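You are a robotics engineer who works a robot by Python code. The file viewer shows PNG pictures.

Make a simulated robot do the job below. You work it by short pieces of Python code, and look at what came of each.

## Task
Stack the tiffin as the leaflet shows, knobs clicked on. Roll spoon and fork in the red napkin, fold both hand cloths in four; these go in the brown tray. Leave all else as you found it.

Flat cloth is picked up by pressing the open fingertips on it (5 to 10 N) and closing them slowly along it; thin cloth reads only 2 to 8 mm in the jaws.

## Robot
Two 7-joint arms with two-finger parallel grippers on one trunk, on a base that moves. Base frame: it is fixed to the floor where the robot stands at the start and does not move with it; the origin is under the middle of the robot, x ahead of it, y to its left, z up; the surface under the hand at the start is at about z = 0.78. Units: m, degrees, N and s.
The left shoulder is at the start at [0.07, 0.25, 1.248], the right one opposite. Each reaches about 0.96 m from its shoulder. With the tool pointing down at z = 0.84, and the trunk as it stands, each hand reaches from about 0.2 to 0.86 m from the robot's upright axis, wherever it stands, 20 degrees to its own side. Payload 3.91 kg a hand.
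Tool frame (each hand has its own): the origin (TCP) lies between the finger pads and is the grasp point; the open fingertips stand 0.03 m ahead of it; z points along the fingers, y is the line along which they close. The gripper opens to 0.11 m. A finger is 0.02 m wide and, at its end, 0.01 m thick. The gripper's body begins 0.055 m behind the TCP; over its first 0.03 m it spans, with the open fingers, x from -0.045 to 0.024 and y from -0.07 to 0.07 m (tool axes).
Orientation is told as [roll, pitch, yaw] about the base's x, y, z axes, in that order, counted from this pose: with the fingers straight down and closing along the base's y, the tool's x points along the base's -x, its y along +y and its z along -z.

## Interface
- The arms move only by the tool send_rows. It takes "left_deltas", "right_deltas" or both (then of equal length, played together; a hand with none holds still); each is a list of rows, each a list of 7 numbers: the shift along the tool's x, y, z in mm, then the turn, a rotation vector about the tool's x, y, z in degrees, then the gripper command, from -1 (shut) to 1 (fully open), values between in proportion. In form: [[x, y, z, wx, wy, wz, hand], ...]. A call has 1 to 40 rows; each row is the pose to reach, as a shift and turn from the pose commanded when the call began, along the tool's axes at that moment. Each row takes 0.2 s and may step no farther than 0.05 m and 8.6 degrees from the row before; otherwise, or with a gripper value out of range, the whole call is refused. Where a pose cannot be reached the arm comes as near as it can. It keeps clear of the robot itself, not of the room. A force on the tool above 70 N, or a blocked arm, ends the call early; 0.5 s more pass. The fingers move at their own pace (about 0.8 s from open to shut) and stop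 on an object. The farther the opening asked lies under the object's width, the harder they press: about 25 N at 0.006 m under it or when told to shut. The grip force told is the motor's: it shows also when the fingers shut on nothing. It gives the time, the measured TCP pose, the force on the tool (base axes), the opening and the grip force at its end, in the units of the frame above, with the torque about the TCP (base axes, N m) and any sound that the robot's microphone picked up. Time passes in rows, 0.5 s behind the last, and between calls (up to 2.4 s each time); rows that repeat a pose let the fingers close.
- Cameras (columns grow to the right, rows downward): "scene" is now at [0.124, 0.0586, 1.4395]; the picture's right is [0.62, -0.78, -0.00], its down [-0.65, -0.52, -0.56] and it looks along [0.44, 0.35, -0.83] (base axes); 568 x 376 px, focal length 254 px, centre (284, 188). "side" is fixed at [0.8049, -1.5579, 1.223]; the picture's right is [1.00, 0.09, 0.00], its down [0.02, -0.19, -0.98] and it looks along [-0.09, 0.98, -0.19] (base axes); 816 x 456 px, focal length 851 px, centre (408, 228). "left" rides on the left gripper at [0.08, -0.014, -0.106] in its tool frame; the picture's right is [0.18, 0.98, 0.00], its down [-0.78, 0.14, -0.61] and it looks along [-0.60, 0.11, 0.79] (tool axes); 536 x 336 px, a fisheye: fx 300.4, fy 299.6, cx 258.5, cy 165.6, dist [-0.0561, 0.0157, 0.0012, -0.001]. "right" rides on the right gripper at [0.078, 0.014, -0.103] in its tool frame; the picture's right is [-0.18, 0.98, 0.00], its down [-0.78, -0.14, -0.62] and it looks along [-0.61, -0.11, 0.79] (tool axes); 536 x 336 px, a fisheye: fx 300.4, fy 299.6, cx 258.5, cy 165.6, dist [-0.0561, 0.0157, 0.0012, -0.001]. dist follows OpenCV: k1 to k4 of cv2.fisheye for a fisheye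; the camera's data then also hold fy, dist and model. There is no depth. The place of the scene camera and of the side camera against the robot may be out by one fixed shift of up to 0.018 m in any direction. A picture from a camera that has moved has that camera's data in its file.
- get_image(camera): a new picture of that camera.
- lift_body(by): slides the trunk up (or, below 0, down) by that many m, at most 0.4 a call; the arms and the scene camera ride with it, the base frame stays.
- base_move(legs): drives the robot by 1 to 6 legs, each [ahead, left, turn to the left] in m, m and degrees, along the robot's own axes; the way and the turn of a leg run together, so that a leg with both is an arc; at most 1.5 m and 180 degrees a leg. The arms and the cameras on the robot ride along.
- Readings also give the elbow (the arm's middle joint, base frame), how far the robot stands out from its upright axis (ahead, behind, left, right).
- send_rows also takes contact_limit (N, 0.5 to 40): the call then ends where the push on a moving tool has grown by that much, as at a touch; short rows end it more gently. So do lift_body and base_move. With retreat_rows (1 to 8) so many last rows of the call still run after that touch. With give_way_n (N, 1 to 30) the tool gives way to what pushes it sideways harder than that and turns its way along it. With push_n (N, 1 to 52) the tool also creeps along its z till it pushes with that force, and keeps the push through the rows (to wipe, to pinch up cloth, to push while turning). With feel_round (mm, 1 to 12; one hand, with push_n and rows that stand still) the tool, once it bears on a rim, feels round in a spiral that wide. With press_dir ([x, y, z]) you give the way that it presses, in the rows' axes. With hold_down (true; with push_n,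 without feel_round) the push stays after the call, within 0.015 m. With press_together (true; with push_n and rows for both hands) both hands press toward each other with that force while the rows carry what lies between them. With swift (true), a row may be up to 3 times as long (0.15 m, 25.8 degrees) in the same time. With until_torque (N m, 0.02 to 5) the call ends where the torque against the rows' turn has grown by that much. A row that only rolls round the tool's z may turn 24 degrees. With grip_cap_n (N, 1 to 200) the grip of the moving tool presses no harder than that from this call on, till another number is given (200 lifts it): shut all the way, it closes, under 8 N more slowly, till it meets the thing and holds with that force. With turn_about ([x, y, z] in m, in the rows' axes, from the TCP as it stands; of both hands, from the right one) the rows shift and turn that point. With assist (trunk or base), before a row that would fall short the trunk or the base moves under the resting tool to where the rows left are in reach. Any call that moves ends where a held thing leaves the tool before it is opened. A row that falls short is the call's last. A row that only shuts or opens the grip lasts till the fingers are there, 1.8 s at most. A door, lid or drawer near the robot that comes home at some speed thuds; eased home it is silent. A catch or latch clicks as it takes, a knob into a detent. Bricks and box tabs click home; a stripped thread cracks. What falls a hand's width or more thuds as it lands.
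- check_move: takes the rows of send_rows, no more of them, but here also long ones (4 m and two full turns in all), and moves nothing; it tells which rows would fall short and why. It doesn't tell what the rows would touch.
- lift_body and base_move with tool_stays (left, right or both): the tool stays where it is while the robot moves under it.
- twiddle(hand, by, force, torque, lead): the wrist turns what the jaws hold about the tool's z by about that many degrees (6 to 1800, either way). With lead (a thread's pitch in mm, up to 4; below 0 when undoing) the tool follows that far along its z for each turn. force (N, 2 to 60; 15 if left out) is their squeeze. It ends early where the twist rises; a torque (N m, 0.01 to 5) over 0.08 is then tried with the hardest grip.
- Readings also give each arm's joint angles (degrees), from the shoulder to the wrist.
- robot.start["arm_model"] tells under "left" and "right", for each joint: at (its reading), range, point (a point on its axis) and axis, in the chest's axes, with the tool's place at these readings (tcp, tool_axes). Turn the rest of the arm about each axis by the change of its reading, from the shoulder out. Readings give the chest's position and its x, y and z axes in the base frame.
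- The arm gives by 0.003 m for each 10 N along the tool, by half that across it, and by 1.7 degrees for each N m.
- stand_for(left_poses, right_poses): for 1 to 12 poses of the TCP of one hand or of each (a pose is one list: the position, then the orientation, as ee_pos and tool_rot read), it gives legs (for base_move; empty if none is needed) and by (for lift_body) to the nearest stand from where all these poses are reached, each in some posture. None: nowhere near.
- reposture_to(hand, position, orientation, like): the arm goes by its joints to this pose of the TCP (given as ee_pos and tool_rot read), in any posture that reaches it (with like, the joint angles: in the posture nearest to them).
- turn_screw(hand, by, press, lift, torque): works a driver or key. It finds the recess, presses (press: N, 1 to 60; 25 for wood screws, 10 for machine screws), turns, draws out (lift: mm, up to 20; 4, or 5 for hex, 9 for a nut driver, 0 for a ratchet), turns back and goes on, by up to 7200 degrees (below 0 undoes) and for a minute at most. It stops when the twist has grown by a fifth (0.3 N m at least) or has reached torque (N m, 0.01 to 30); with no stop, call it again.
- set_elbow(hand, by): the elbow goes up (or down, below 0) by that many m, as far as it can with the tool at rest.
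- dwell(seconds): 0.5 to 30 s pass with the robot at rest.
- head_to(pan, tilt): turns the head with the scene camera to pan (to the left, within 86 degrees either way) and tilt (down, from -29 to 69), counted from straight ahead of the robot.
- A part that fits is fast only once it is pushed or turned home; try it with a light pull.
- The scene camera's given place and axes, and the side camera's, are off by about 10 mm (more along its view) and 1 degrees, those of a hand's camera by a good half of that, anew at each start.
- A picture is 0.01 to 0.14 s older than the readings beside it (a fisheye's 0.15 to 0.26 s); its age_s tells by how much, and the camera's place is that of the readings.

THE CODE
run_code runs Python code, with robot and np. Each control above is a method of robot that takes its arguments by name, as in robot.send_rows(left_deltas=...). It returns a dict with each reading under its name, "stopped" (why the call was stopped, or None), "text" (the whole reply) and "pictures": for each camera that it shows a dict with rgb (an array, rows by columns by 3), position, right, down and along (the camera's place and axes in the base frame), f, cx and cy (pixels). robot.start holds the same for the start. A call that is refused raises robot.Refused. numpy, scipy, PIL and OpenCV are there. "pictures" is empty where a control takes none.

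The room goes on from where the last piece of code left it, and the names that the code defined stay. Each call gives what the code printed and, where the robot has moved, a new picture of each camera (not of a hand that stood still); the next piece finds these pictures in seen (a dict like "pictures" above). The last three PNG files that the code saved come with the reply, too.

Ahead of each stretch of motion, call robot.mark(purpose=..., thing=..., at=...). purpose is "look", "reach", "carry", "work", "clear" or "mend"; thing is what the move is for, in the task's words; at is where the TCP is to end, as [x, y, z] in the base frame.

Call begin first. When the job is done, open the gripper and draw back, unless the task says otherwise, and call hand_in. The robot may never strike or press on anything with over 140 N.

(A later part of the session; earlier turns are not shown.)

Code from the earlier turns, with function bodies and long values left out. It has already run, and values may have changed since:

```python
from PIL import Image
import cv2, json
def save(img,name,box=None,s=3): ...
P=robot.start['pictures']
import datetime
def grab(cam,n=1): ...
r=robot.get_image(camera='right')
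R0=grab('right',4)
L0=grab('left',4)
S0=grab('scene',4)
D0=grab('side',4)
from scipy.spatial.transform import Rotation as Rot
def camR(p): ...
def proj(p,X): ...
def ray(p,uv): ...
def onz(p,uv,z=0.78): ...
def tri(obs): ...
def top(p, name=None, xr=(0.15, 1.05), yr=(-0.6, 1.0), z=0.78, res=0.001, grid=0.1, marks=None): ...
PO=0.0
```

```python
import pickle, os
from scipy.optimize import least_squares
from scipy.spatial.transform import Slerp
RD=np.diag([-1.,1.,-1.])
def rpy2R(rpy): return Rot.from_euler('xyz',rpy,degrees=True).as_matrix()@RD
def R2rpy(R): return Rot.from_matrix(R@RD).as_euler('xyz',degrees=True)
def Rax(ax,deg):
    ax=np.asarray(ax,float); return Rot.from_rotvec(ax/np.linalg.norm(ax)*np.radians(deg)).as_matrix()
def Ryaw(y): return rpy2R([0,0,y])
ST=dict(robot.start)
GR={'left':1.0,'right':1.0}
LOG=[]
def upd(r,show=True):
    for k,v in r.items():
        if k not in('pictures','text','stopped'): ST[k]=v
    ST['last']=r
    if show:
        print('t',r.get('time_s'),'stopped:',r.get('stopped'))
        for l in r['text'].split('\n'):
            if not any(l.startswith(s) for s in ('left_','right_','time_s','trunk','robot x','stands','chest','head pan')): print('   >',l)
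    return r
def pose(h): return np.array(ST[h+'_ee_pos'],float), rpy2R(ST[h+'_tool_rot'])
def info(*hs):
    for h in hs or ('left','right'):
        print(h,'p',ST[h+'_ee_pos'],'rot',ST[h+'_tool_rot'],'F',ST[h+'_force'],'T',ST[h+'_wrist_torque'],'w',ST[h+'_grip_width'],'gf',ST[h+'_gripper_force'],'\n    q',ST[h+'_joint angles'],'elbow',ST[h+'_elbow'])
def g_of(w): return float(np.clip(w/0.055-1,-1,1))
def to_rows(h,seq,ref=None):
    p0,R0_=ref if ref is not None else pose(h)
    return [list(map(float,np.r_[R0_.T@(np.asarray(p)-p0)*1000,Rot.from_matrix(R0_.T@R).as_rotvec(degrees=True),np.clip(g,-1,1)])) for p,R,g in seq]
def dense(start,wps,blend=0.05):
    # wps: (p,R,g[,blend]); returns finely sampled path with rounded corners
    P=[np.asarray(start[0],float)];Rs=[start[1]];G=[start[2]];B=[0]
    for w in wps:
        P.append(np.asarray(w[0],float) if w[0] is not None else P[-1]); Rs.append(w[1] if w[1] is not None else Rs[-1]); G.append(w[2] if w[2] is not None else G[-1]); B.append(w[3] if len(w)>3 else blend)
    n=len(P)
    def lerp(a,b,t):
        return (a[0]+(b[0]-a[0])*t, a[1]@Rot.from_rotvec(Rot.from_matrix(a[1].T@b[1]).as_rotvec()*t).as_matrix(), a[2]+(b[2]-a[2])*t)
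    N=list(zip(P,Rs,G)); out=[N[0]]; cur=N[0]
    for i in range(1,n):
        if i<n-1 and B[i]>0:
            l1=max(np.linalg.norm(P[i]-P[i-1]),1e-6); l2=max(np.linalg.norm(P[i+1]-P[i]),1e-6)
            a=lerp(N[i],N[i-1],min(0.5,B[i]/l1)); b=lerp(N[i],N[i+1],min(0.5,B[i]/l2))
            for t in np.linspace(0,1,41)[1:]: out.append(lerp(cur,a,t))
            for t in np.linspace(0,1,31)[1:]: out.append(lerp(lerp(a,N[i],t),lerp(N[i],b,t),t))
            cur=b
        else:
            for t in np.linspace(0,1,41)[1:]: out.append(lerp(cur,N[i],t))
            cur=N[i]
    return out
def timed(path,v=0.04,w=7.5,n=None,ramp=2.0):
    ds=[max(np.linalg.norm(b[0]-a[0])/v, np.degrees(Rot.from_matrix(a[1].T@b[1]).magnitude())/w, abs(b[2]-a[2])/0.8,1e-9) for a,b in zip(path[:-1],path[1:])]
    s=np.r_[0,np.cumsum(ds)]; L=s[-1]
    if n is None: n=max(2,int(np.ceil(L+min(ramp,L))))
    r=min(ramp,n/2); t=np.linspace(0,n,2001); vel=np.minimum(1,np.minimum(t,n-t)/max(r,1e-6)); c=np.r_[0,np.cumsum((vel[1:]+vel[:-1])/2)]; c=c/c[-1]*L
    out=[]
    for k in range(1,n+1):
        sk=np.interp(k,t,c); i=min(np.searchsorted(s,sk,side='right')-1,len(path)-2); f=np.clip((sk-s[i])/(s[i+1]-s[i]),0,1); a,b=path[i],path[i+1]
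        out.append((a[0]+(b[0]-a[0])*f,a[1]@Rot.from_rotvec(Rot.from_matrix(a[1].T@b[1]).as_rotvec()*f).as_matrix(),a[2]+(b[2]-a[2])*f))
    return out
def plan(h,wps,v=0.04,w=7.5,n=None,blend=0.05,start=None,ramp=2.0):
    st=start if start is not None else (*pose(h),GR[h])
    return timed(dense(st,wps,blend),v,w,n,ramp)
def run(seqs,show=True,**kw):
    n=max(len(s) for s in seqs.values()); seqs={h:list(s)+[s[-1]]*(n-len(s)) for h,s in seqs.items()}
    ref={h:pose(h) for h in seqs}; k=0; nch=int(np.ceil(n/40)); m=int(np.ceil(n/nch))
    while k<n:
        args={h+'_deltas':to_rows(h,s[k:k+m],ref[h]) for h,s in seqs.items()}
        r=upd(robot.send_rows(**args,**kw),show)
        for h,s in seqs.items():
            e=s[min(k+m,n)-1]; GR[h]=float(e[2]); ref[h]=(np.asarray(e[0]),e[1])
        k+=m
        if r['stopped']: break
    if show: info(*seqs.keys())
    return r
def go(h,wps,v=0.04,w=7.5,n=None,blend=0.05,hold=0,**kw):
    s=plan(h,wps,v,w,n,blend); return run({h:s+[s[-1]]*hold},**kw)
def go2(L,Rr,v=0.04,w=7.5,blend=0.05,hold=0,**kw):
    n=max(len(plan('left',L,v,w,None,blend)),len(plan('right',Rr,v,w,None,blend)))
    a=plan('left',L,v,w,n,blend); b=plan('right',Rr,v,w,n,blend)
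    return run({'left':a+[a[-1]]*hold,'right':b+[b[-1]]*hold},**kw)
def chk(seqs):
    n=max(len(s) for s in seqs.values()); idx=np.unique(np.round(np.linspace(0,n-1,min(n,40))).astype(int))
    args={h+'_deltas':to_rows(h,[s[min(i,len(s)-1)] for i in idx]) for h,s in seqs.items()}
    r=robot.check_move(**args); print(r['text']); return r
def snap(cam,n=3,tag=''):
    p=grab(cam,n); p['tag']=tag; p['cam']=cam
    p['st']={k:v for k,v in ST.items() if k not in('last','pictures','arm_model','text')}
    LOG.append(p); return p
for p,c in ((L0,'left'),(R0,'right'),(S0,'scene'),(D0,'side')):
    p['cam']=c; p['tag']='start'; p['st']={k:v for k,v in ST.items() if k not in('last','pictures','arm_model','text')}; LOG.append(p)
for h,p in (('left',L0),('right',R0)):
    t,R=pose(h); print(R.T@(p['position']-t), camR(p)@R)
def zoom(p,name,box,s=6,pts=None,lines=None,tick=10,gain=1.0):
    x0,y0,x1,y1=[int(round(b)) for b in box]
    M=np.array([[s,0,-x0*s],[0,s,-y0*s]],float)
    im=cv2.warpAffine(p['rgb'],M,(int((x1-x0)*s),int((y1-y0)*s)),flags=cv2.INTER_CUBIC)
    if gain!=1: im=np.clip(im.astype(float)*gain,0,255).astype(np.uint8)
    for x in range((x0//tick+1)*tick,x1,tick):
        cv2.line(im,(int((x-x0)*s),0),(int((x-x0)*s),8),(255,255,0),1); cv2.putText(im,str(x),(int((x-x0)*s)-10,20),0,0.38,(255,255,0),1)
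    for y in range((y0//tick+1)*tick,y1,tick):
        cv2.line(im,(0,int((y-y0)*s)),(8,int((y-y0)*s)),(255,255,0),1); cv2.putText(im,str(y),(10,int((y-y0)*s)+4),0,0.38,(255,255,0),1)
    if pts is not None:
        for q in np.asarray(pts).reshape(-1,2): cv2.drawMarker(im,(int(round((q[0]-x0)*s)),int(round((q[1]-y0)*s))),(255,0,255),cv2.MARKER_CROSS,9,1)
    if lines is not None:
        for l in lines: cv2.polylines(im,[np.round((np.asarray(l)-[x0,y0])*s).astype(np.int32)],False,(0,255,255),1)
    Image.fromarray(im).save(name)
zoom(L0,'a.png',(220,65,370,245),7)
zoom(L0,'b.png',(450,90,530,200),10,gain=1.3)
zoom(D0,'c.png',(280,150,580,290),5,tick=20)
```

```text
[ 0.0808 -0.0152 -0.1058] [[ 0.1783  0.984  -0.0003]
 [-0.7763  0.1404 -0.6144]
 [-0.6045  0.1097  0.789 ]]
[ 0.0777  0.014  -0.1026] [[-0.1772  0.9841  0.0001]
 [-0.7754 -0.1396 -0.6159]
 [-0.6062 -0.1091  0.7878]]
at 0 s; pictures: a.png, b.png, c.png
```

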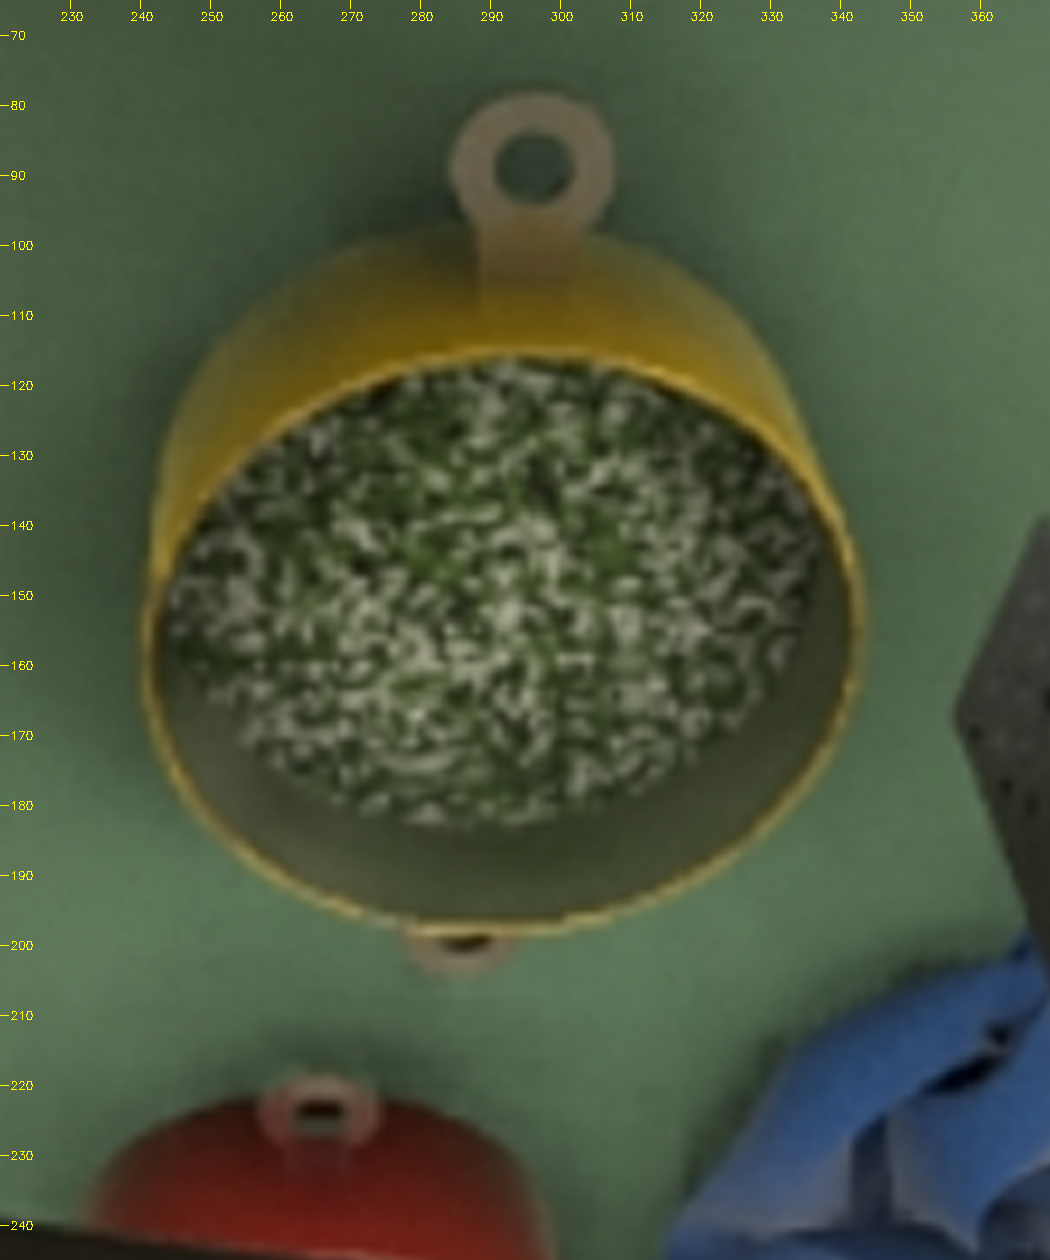

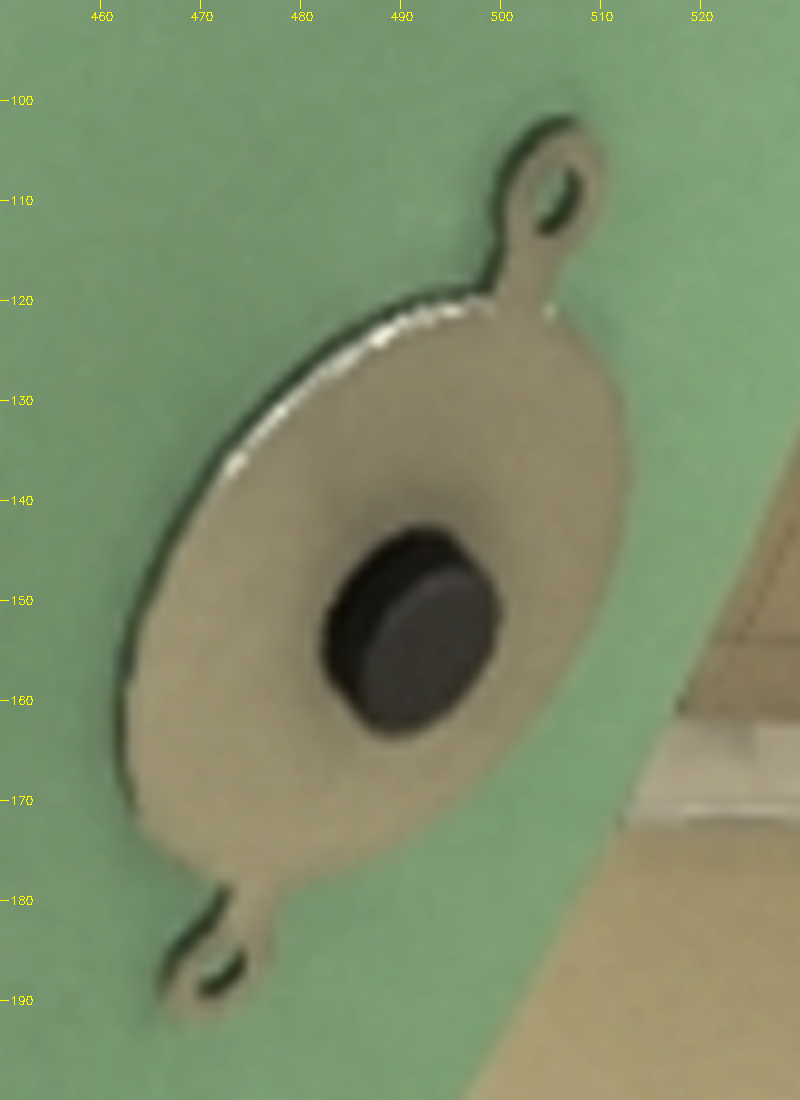

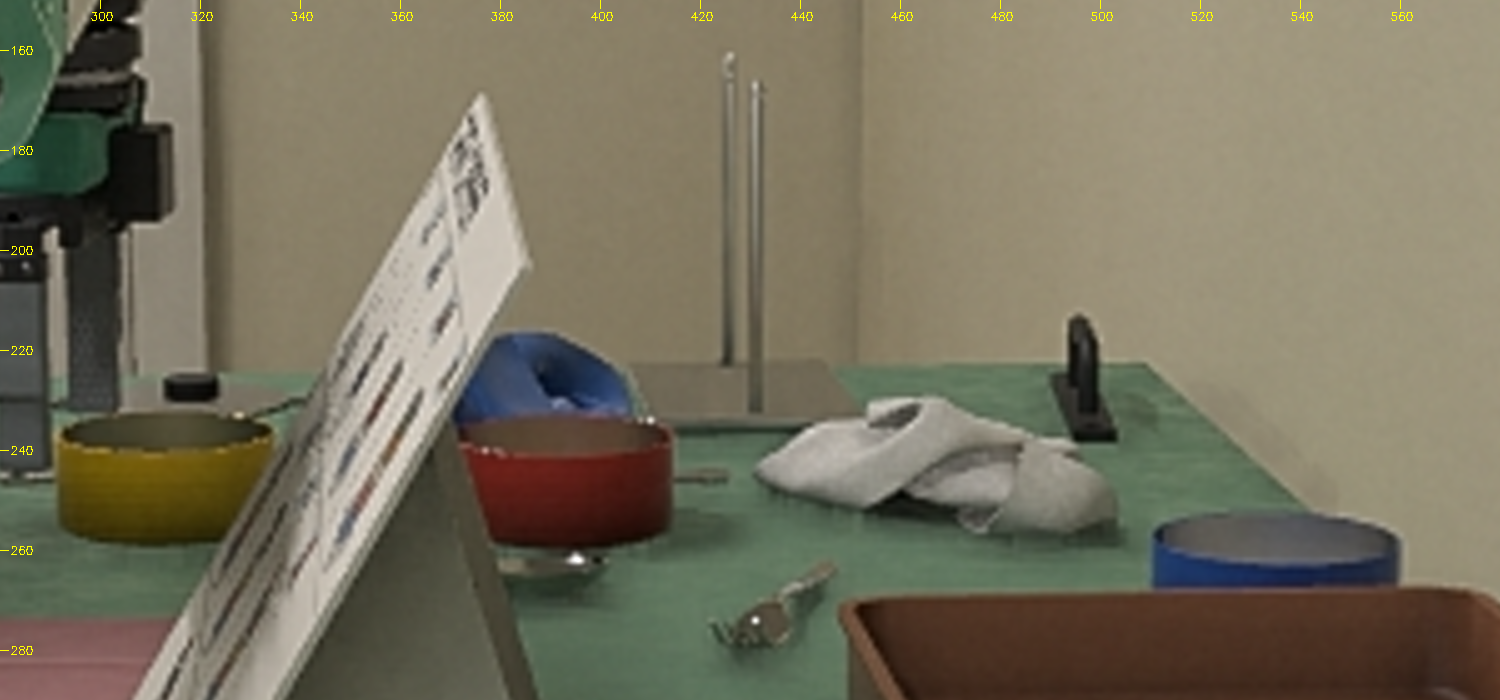

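```python
def fitcirc(P):
    P=np.asarray(P)[:,:2]; A=np.c_[2*P,np.ones(len(P))]; s=np.linalg.lstsq(A,(P**2).sum(1),rcond=None)[0]
    r=np.sqrt(s[2]+s[0]**2+s[1]**2); return s[:2],r,np.std(np.linalg.norm(P-s[:2],axis=1))
def zz(pts,box,s): return np.asarray(pts,float)/s+np.array(box[:2])
rim=zz([(525,352),(860,620),(480,932),(146,650),(260,435),(780,460),(770,825),(240,855)],(220,65),7)
bot=zz([(170,430),(250,310),(400,232),(640,245),(740,325)],(220,65),7)
food=zz([(470,830),(300,775),(660,780),(790,650),(185,640)],(220,65),7)
for z in (0.82,0.825,0.83): print('rim',z,fitcirc(onz(L0,rim,z)))
for z in (0.775,0.78,0.785): print('bot',z,fitcirc(onz(L0,bot,z)))
for z in (0.795,0.80,0.805): print('food',z,fitcirc(onz(L0,food,z)))
ears=zz([(533,168),(462,940)],(220,65),7)
for z in (0.80,0.805,0.81):
    e=onz(L0,ears,z); print('ears',z,e.mean(0),np.linalg.norm(e[0]-e[1]))
print('hole',np.linalg.norm(np.diff(onz(L0,zz([(494,168),(573,168)],(220,65),7),0.805),axis=0)),'ring',np.linalg.norm(np.diff(onz(L0,zz([(450,168),(615,168)],(220,65),7),0.805),axis=0)))
e=onz(L0,[(505.6,110),(472,187)],0.784); print('lid ears',e,np.linalg.norm(e[0]-e[1]))
print('rods',tri([(S0,(193,54.5)),(D0,(425.8,160.5))]),tri([(S0,(225.3,64.5)),(D0,(431.3,166))]))
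print('rodfoot',tri([(S0,(205.5,97.5)),(D0,(425.4,223))]),tri([(S0,(234.3,108)),(D0,(431,232.5))]))
s=plan('right',[((0.24,-0.33,0.99),Ryaw(10),1)])
print(len(s)); chk({'right':s})
```

```text
rim 0.82 (array([0.3804, 0.4724]), np.float64(0.056309199069288454), np.float64(0.0006329574476402047))
rim 0.825 (array([0.3769, 0.4711]), np.float64(0.05523130475326289), np.float64(0.000620841110587376))
rim 0.83 (array([0.3734, 0.4697]), np.float64(0.054153410437234005), np.float64(0.000608724773534544))
bot 0.775 (array([0.3793, 0.4725]), np.float64(0.05602210839860865), np.float64(0.0003430171346590645))
bot 0.78 (array([0.3763, 0.4713]), np.float64(0.05510731237643154), np.float64(0.00033741594042882323))
bot 0.785 (array([0.3733, 0.4701]), np.float64(0.05419251635423756), np.float64(0.00033181474619863125))
food 0.795 (array([0.3803, 0.4738]), np.float64(0.05327259010877758), np.float64(0.0005193482452017331))
food 0.8 (array([0.3771, 0.4725]), np.float64(0.0523419019517397), np.float64(0.0005102750752995233))
food 0.805 (array([0.3739, 0.4713]), np.float64(0.0514112137947012), np.float64(0.0005012019053973122))
ears 0.8 [0.3806 0.4727 0.8   ] 0.15356142966477296
ears 0.805 [0.3773 0.4714 0.805 ] 0.15083096327670795
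ears 0.81 [0.3741 0.4702 0.81  ] 0.14810049688864305
hole 0.011357765728953818 ring 0.023728931305839616
lid ears [[0.2543 0.7804 0.784 ]
 [0.4009 0.805  0.784 ]] 0.14866826972666822
rods (array([0.6297, 0.8829, 0.947 ]), [array([-0.2,  2.2]), array([ 1.4, -2. ])]) (array([0.6551, 0.7428, 0.9483]), [array([-0.3,  2.2]), array([ 1.5, -2.1])])
rodfoot (array([0.6303, 0.8875, 0.7628]), [array([-0.4,  2. ]), array([ 1.8, -2. ])]) (array([0.6565, 0.7433, 0.7638]), [array([-0.4,  2. ]), array([ 1.9, -2.1])])
13
right hand would fall short: row 8, 9, 10, 11, 12, 13 (row 8: joint 4 at its end (1 is at the shoulder); short by 0.03 m and 1.0 degrees; the last pose is in reach with the trunk moved by 0.15 m; with assist the robot looks for a place from which the rows are in reach)
at 0 s; pictures: scene, side
```

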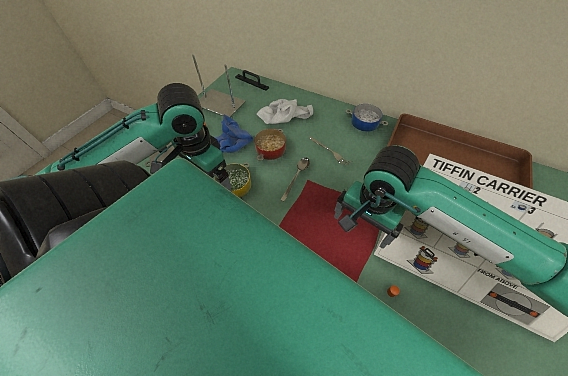

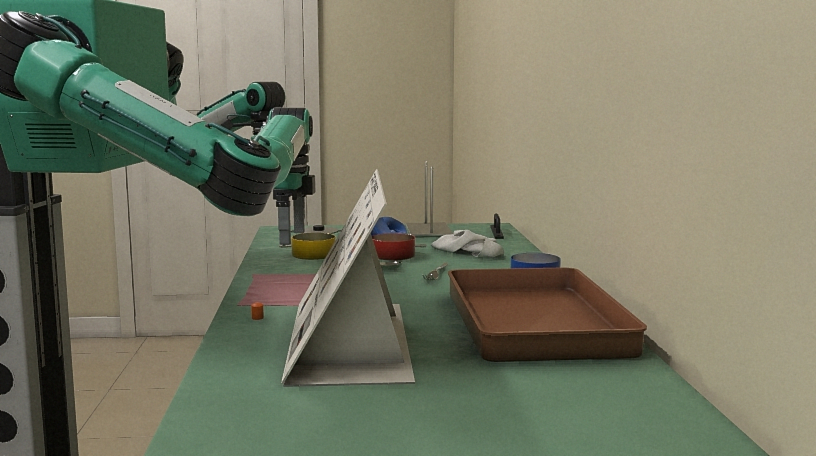

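```python
s=plan('right',[((0.33,-0.2,0.96),None,1),((0.27,-0.44,0.96),Ryaw(5),1)],blend=0.15)
r=chk({'right':s})
if 'fall short' not in r['text']:
    robot.mark(purpose='look',thing='leaflet',at=[0.27,-0.44,0.96])
    run({'right':s})
    upd(robot.head_to(pan=-15,tilt=48))
    S1=snap('scene',6,'leaflet'); R1=snap('right',3,'under')
    zoom(S1,'a.png',(180,80,420,280),6,tick=20)
    save(R1['rgb'],'b.png',None,2.5)
```

```text
right hand would fall short: row 10, 11, 12, 13, 14, 15, 16 (row 10: joint 4 at its end (1 is at the shoulder); short by 0.037 m and 1.0 degrees; another posture of the arm reaches the last pose; with assist the robot looks for a place from which the rows are in reach)
at 0 s; pictures: scene, side
```

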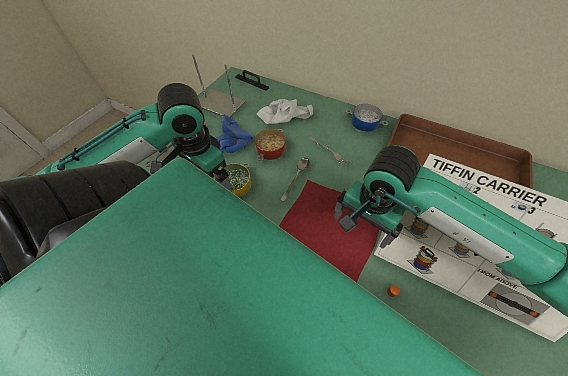

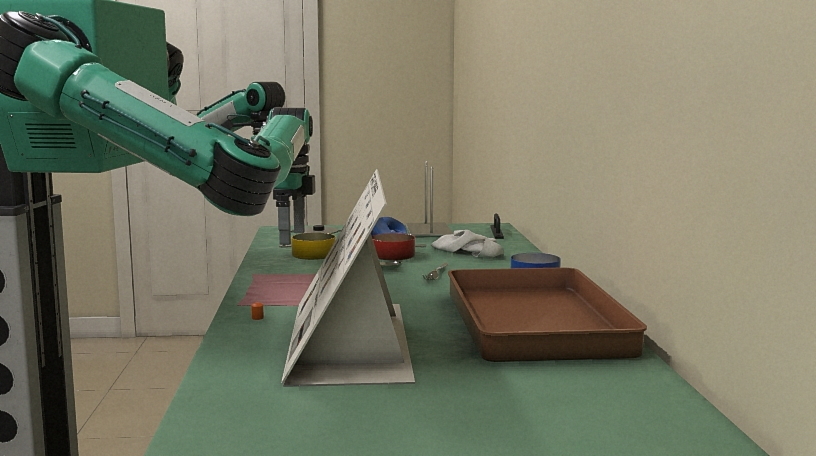

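```python
s=plan('right',[((0.38,-0.25,0.94),None,1),((0.31,-0.44,0.94),Ryaw(5),1)],blend=0.15)
r=chk({'right':s})
if 'fall short' not in r['text']:
    robot.mark(purpose='look',thing='leaflet',at=[0.31,-0.44,0.94])
    run({'right':s})
    upd(robot.head_to(pan=-15,tilt=48))
    S1=snap('scene',6,'leaflet'); R1=snap('right',3,'under')
    zoom(S1,'a.png',(180,80,420,280),6,tick=20)
    save(R1['rgb'],'b.png',None,2.5)
```

```text
every row is in reach
t 4.4 stopped: None
   > right joints allow a turn about the tool's z of: [310.0, -20.0]
right p [0.3095, -0.4411, 0.9403] rot [0.0, -0.3, 4.9] F [0.1, 0.2, 0.2] T [-0.02, 0.02, 0.0] w 0.11 gf 0.0 
    q [51.3, 99.1, -78.7, 136.0, -106.4, 67.0, -144.0] elbow [0.0379, -0.6479, 1.279]
t 6.0 stopped: None
at 6 s; pictures: scene, right, side, a.png, b.png
```

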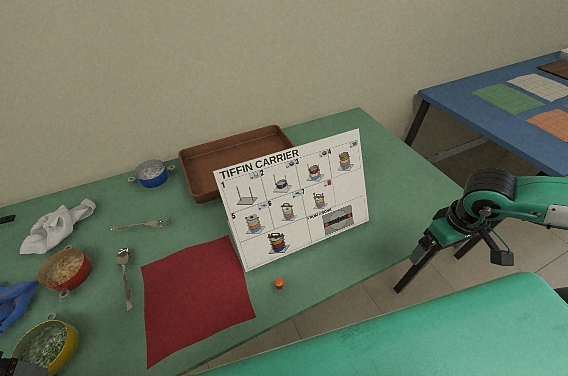

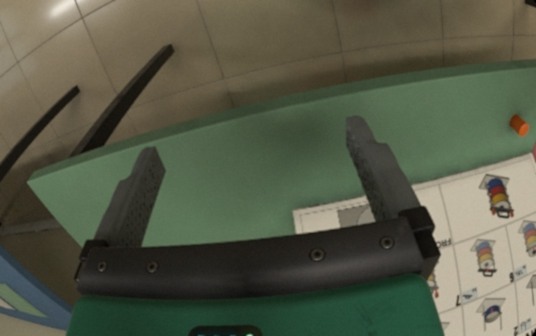

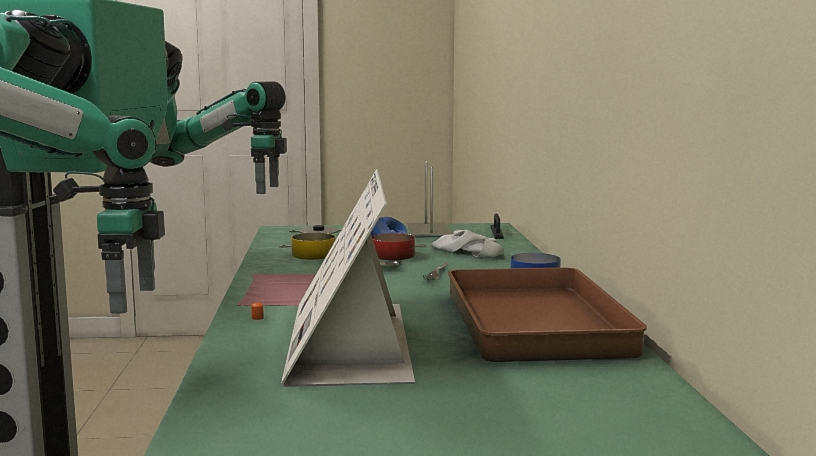

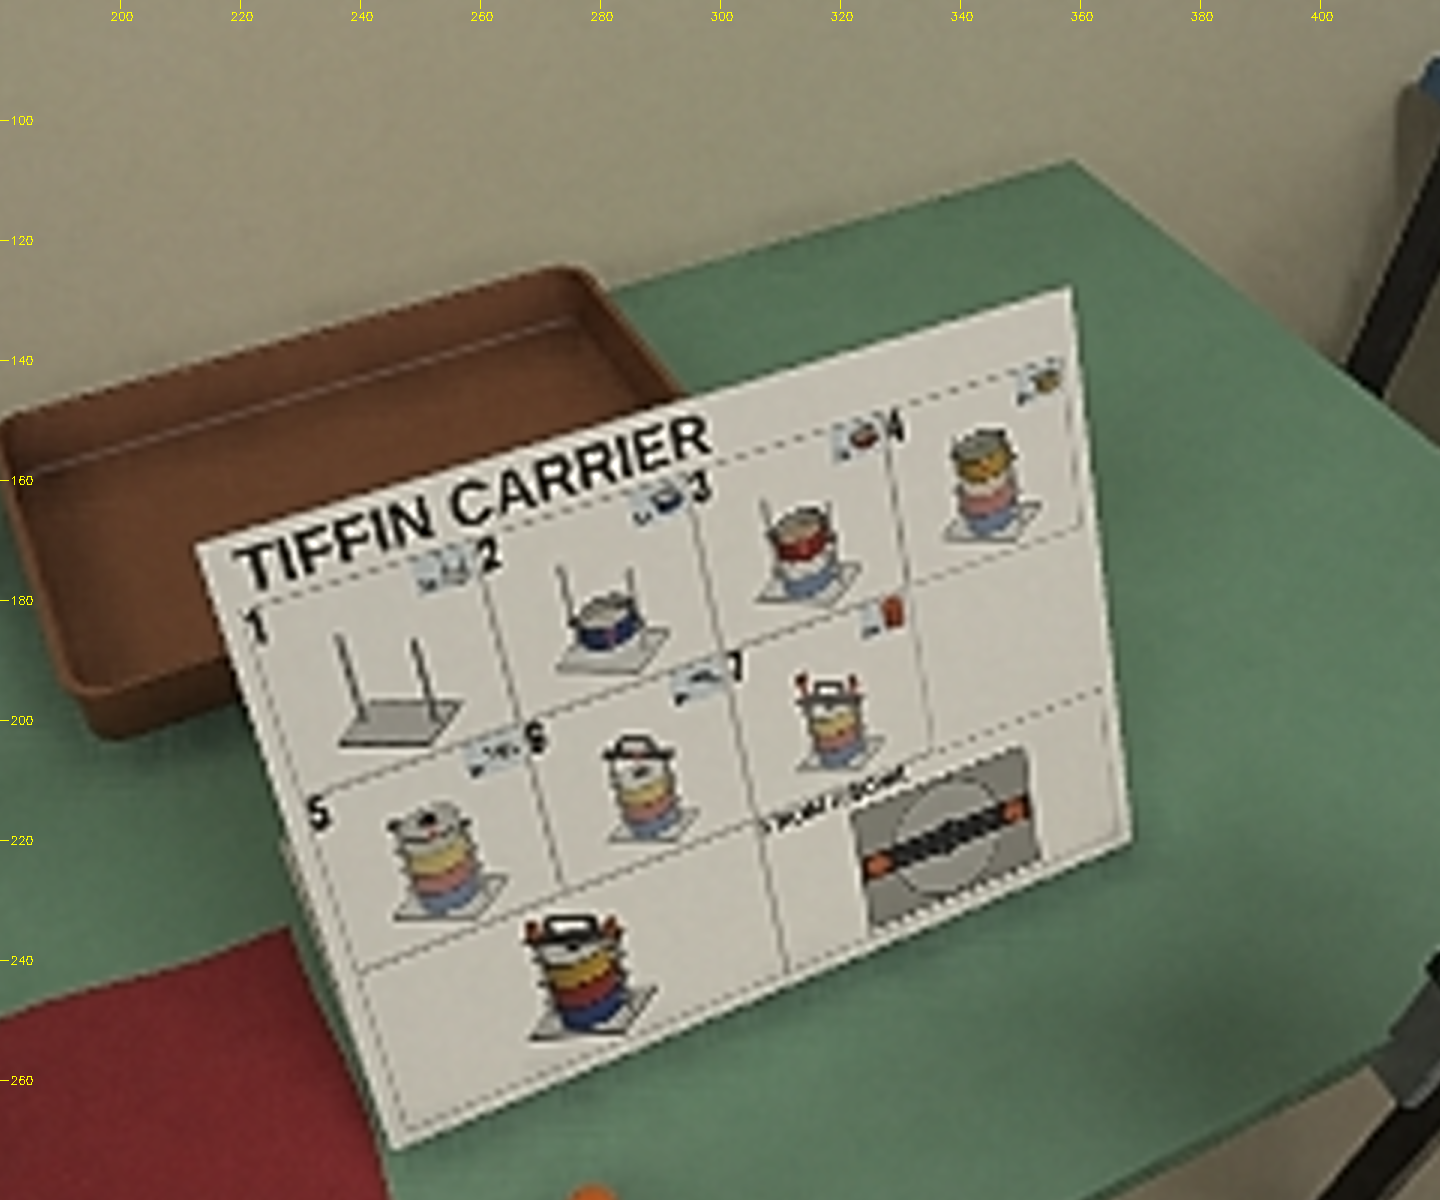

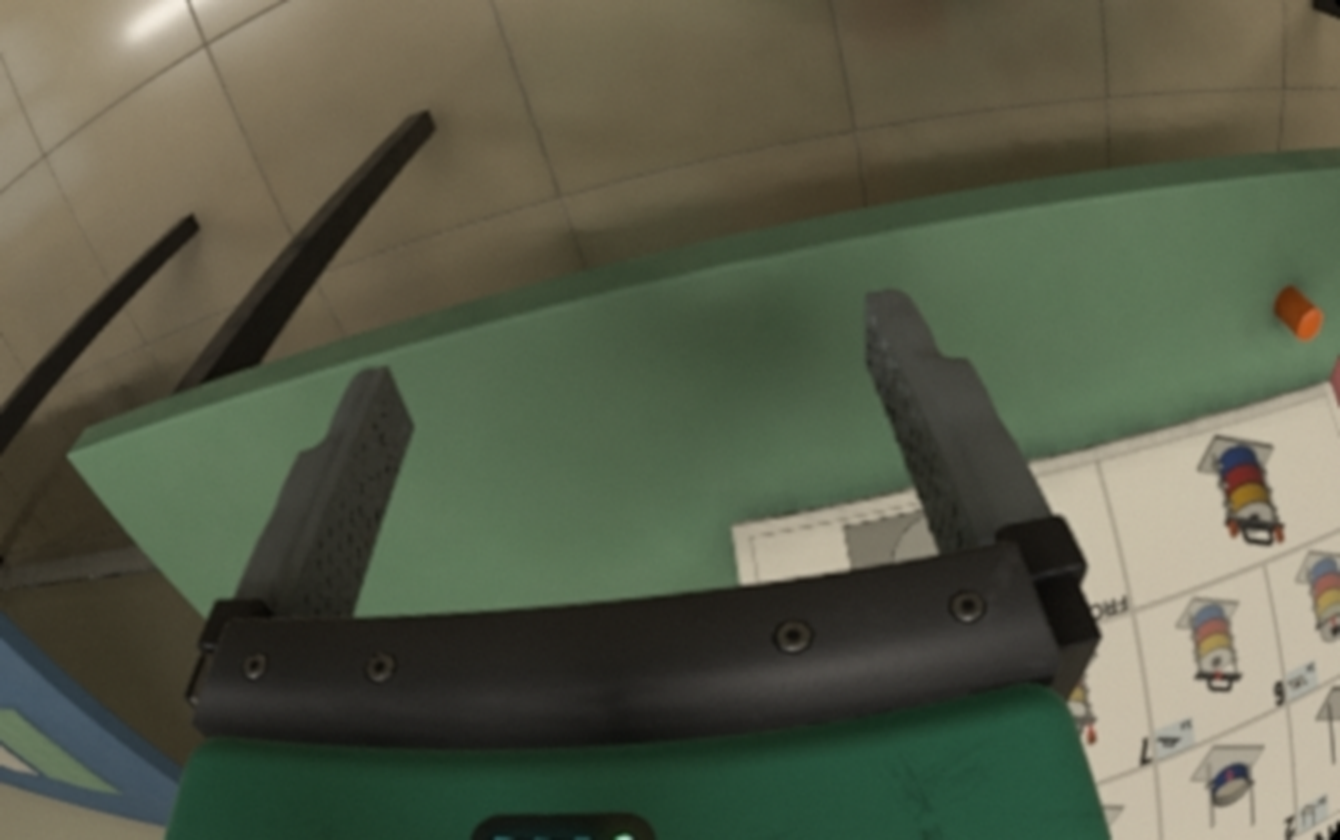

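```python
zoom(S1,'a.png',(400,30,568,200),7,tick=20)
top(S1,'b.png',xr=(0.1,1.5),yr=(-2.2,0.9),res=0.002,grid=0.2)
TH=np.radians(9.8); U=np.array([np.cos(TH),np.sin(TH),0]); V=np.array([-np.sin(TH),np.cos(TH),0]); Z=np.array([0,0,1.])
def uv(p): p=np.asarray(p); return np.stack([p@U,p@V,p[...,2]],-1)
def W(u,v,z): return U*u+V*v+Z*z
print('leg foot',uv(onz(R1,np.array([(428,112),(435,130)])/2.5,0)), uv(onz(S1,(397,292),0)))
print('corner',uv(onz(R1,np.array([(68,456),(600,290),(1200,172)])/2.5,0.78)))
print('far leg',uv(onz(R1,np.array([(1320,5),(1335,12)])/2.5,0)))
print('near edge L',uv(onz(L0,np.array([(0,108),(300,12),(1300,30),(1600,146)])/3,0.78)))
print('left edge L',uv(onz(L0,np.array([(1605,385),(1380,770)])/3,0.78)))
print(ST['stands out'],ST['robot x, y, heading'],ST['chest position'],S1['position'])
```

```text
leg foot [[ 0.3244 -0.8392  0.    ]
 [ 0.3548 -0.8393  0.    ]] [ 0.349  -0.8467  0.    ]
corner [[ 0.2908 -0.8767  0.78  ]
 [ 0.2877 -0.5216  0.78  ]
 [ 0.2847 -0.2434  0.78  ]]
far leg [[0.3475 0.7622 0.    ]
 [0.3588 0.8143 0.    ]]
near edge L [[0.2764 0.0169 0.78  ]
 [0.2756 0.1931 0.78  ]
 [0.2749 0.5546 0.78  ]
 [0.2784 0.7547 0.78  ]]
left edge L [[0.4079 0.8373 0.78  ]
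 [0.7545 0.8321 0.78  ]]
[0.37, 0.29, 0.66, 0.72] [0.0016, 0.0005, -0.1] [0.0016, -0.0002, 1.2484] [ 0.1494 -0.0265  1.4533]
at 6 s; pictures: a.png, b.png
```

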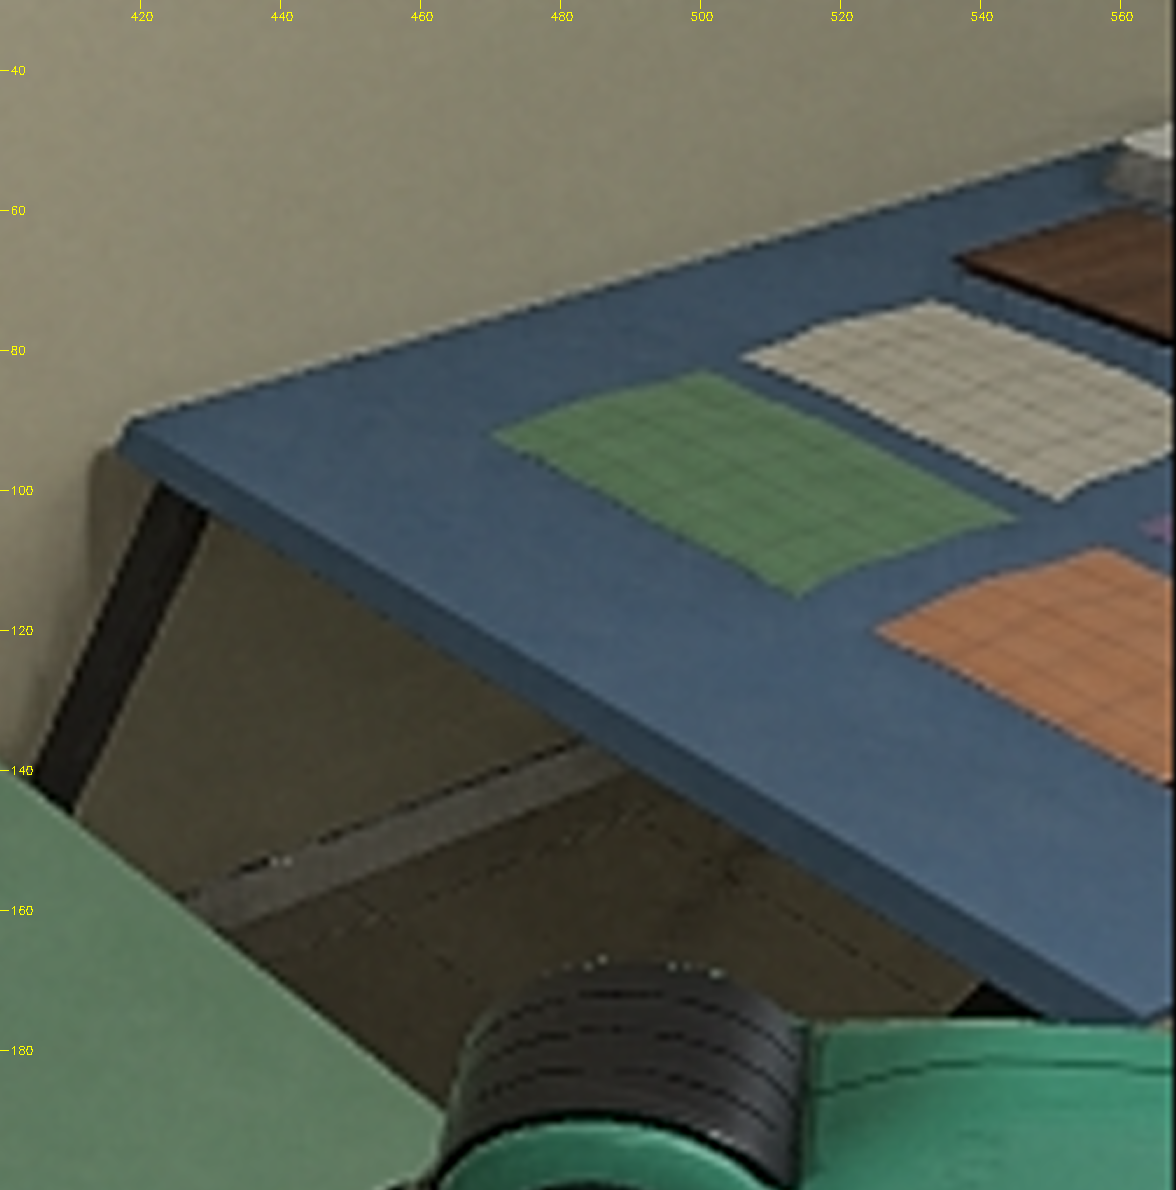

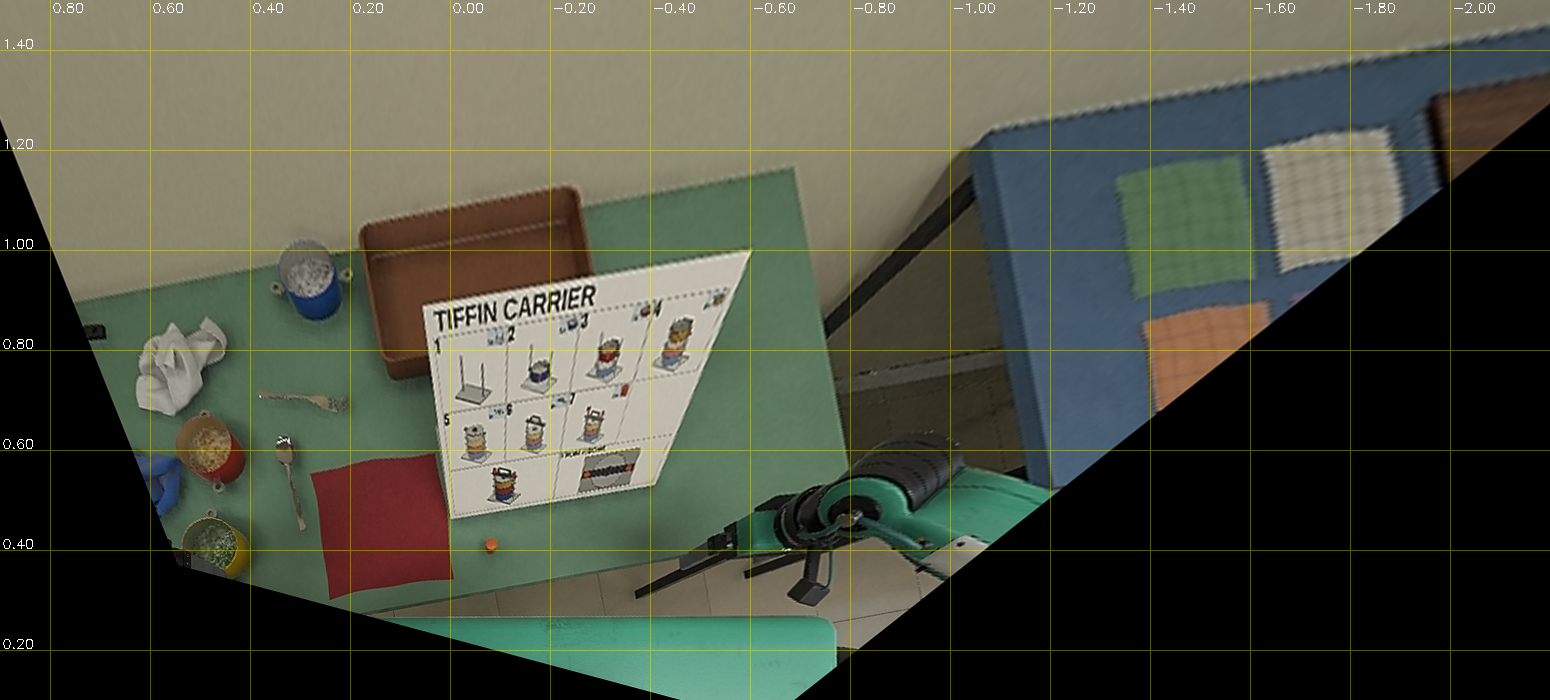

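```python
D1=snap('side',3,'a')
def ony(p,uv_,y):
    d=ray(p,uv_); o=np.asarray(p['position']); return o+d*((y-o[1])/d[...,1])[...,None]
for q in [(52,200),(66,330),(76,450),(165,20),(168,150),(125,171)]:
    print(q,ony(D1,np.array(q,float),-0.1),ony(D1,np.array(q,float),0.1))
top(R1,'a.png',xr=(-0.2,0.9),yr=(-1.0,1.0),z=0.0,res=0.002,grid=0.2)
zoom(D1,'b.png',(0,100,260,456),3,tick=20)
AM=robot.start['arm_model']
def fk(h,q,chest=None):
    m=AM[h]; T=np.eye(4); pts=[]
    for a0,p,a,qq in zip(m['at'],m['point'],m['axis'],q):
        pts.append((T@np.r_[p,1])[:3])
        Rj=Rax(a,qq-a0); Tj=np.eye(4); Tj[:3,:3]=Rj; Tj[:3,3]=np.array(p)-Rj@np.array(p); T=T@Tj
    c,A=chest if chest is not None else (np.array(ST['chest position']),np.array(ST['chest axes']).T)
    return c+A@(T@np.r_[m['tcp'],1])[:3], A@T[:3,:3]@np.array(m['tool_axes']).T, np.array([c+A@p for p in pts])
p,R,pts=fk('right',ST['right_joint angles']); print(p,R2rpy(R)); print(pts)
q=np.array(ST['right_joint angles'],float)
for q4 in (2,10,20,30,144):
    q[3]=q4; pts=fk('right',q)[2]; print(q4,np.linalg.norm(pts[5]-pts[1]))
```

```text
(52, 200) [ 0.0178 -0.1     0.9752] [-0.0901  0.1     0.9412]
(66, 330) [ 0.0245 -0.1     0.7291] [-0.0826  0.1     0.6614]
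(76, 450) [ 0.0251 -0.1     0.4881] [-0.0819  0.1     0.3873]
(165, 20) [ 0.2475 -0.1     1.292 ] [0.171  0.1    1.3015]
(168, 150) [ 0.2403 -0.1     1.0682] [0.1628 0.1    1.047 ]
(125, 171) [ 0.1588 -0.1     1.0299] [0.0702 0.1    1.0034]
[ 0.308  -0.4424  0.9409] [ 0.0413 -0.4442  4.8784]
[[ 0.0686 -0.1766  1.2485]
 [ 0.0686 -0.2522  1.2484]
 [ 0.0539 -0.3707  1.2598]
 [ 0.0373 -0.6504  1.2777]
 [ 0.1309 -0.5947  1.2271]
 [ 0.3066 -0.4427  1.1308]
 [ 0.307  -0.4426  1.0758]]
2 0.7705163471408207
10 0.7704997053691575
20 0.7652099274561925
30 0.7541055691890116
144 0.2774906746678918
at 6 s; pictures: a.png, b.png
```

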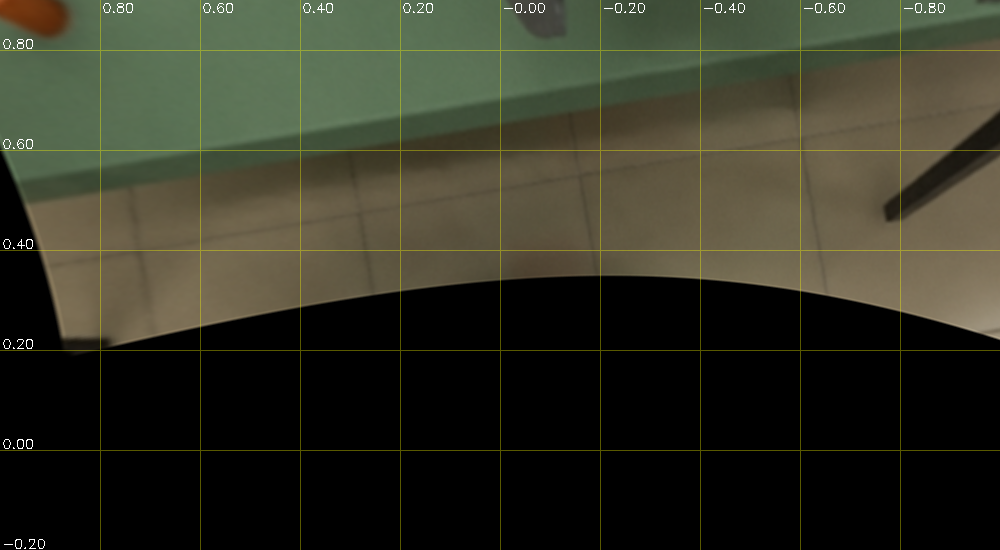

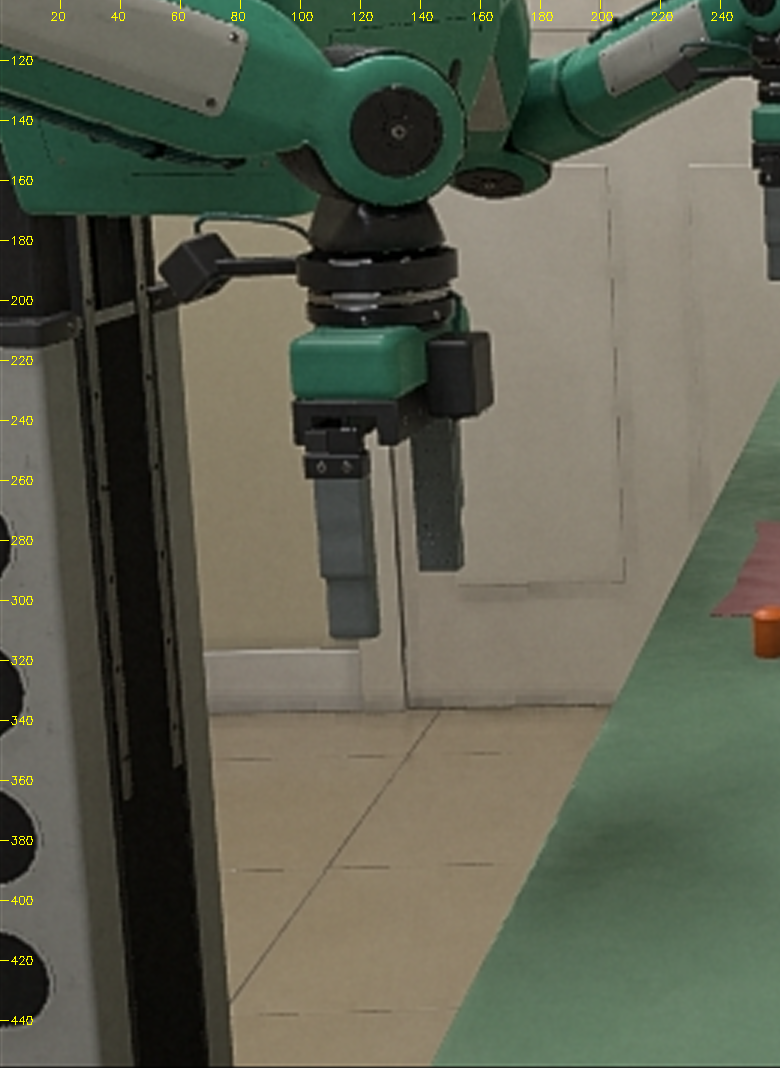

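```python
for a,b in (((212.5,171),(376.3,168.7)),((358.5,127.7),(386.2,203)),((368.7,220),(281.8,383))):
    X,e=tri([(S1,a),(D1,b)]); print('leaflet',uv(X),e)
def drive_to(u,v,hd=9.8,**kw):
    x,y,h=ST['robot x, y, heading']; d=W(u,v,0)[:2]-np.array([x,y]); h0=np.radians(h); th=np.radians(hd-h)
    b=np.array([[np.cos(h0),np.sin(h0)],[-np.sin(h0),np.cos(h0)]])@d
    if abs(th)>1e-4:
        Vm=np.array([[np.sin(th),-(1-np.cos(th))],[1-np.cos(th),np.sin(th)]])/th; b=np.linalg.solve(Vm,b)
    r=upd(robot.base_move(legs=[[float(b[0]),float(b[1]),float(hd-h)]],**kw))
    x,y,h=ST['robot x, y, heading']; print('robot uv',uv(np.array([x,y,0])),h,'stands out',ST['stands out']); return r
robot.mark(purpose='reach',thing='blue tin',at=list(map(float,W(0.891,0.13,0.83))))
drive_to(0.165,0.12)
upd(robot.head_to(pan=12,tilt=48))
info()
S2=snap('scene',4,'A'); L2=snap('left',3,'A'); R2=snap('right',3,'A'); D2=snap('side',3,'A')
top(S2,'a.png',xr=(0.25,1.15),yr=(-0.3,1.05),res=0.0009)
```

```text
leaflet [ 0.5962 -0.0797  1.0303] [array([1.4, 3.4]), array([ 2.9, -3.3])]
leaflet [ 0.5936 -0.4923  1.0328] [array([1. , 2.8]), array([ 4. , -4.1])]
leaflet [ 0.4459 -0.4995  0.7711] [array([2.2, 2.8]), array([ 7.1, -3. ])]
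t 8.2 stopped: None
robot uv [0.1612 0.121  0.    ] 10.0 stands out [0.37, 0.29, 0.66, 0.72]
t 9.5 stopped: None
left p [0.3384, 0.6041, 0.9752] rot [-0.1, 0.5, 10.0] F [-0.2, 0.0, 0.1] T [0.0, -0.02, 0.0] w 0.11 gf 0.1 
    q [-30.8, 53.3, 30.0, 143.9, 66.2, -111.3, 30.4] elbow [0.0051, 0.7089, 1.0409]
right p [0.5201, -0.2335, 0.9398] rot [0.0, -0.3, 14.9] F [-0.1, -0.2, 0.1] T [0.02, 0.0, -0.01] w 0.11 gf 0.1 
    q [51.3, 99.0, -78.7, 136.0, -106.5, 67.0, -143.9] elbow [0.2889, -0.4849, 1.279]
at 10 s; pictures: scene, right, left, side, a.png
```

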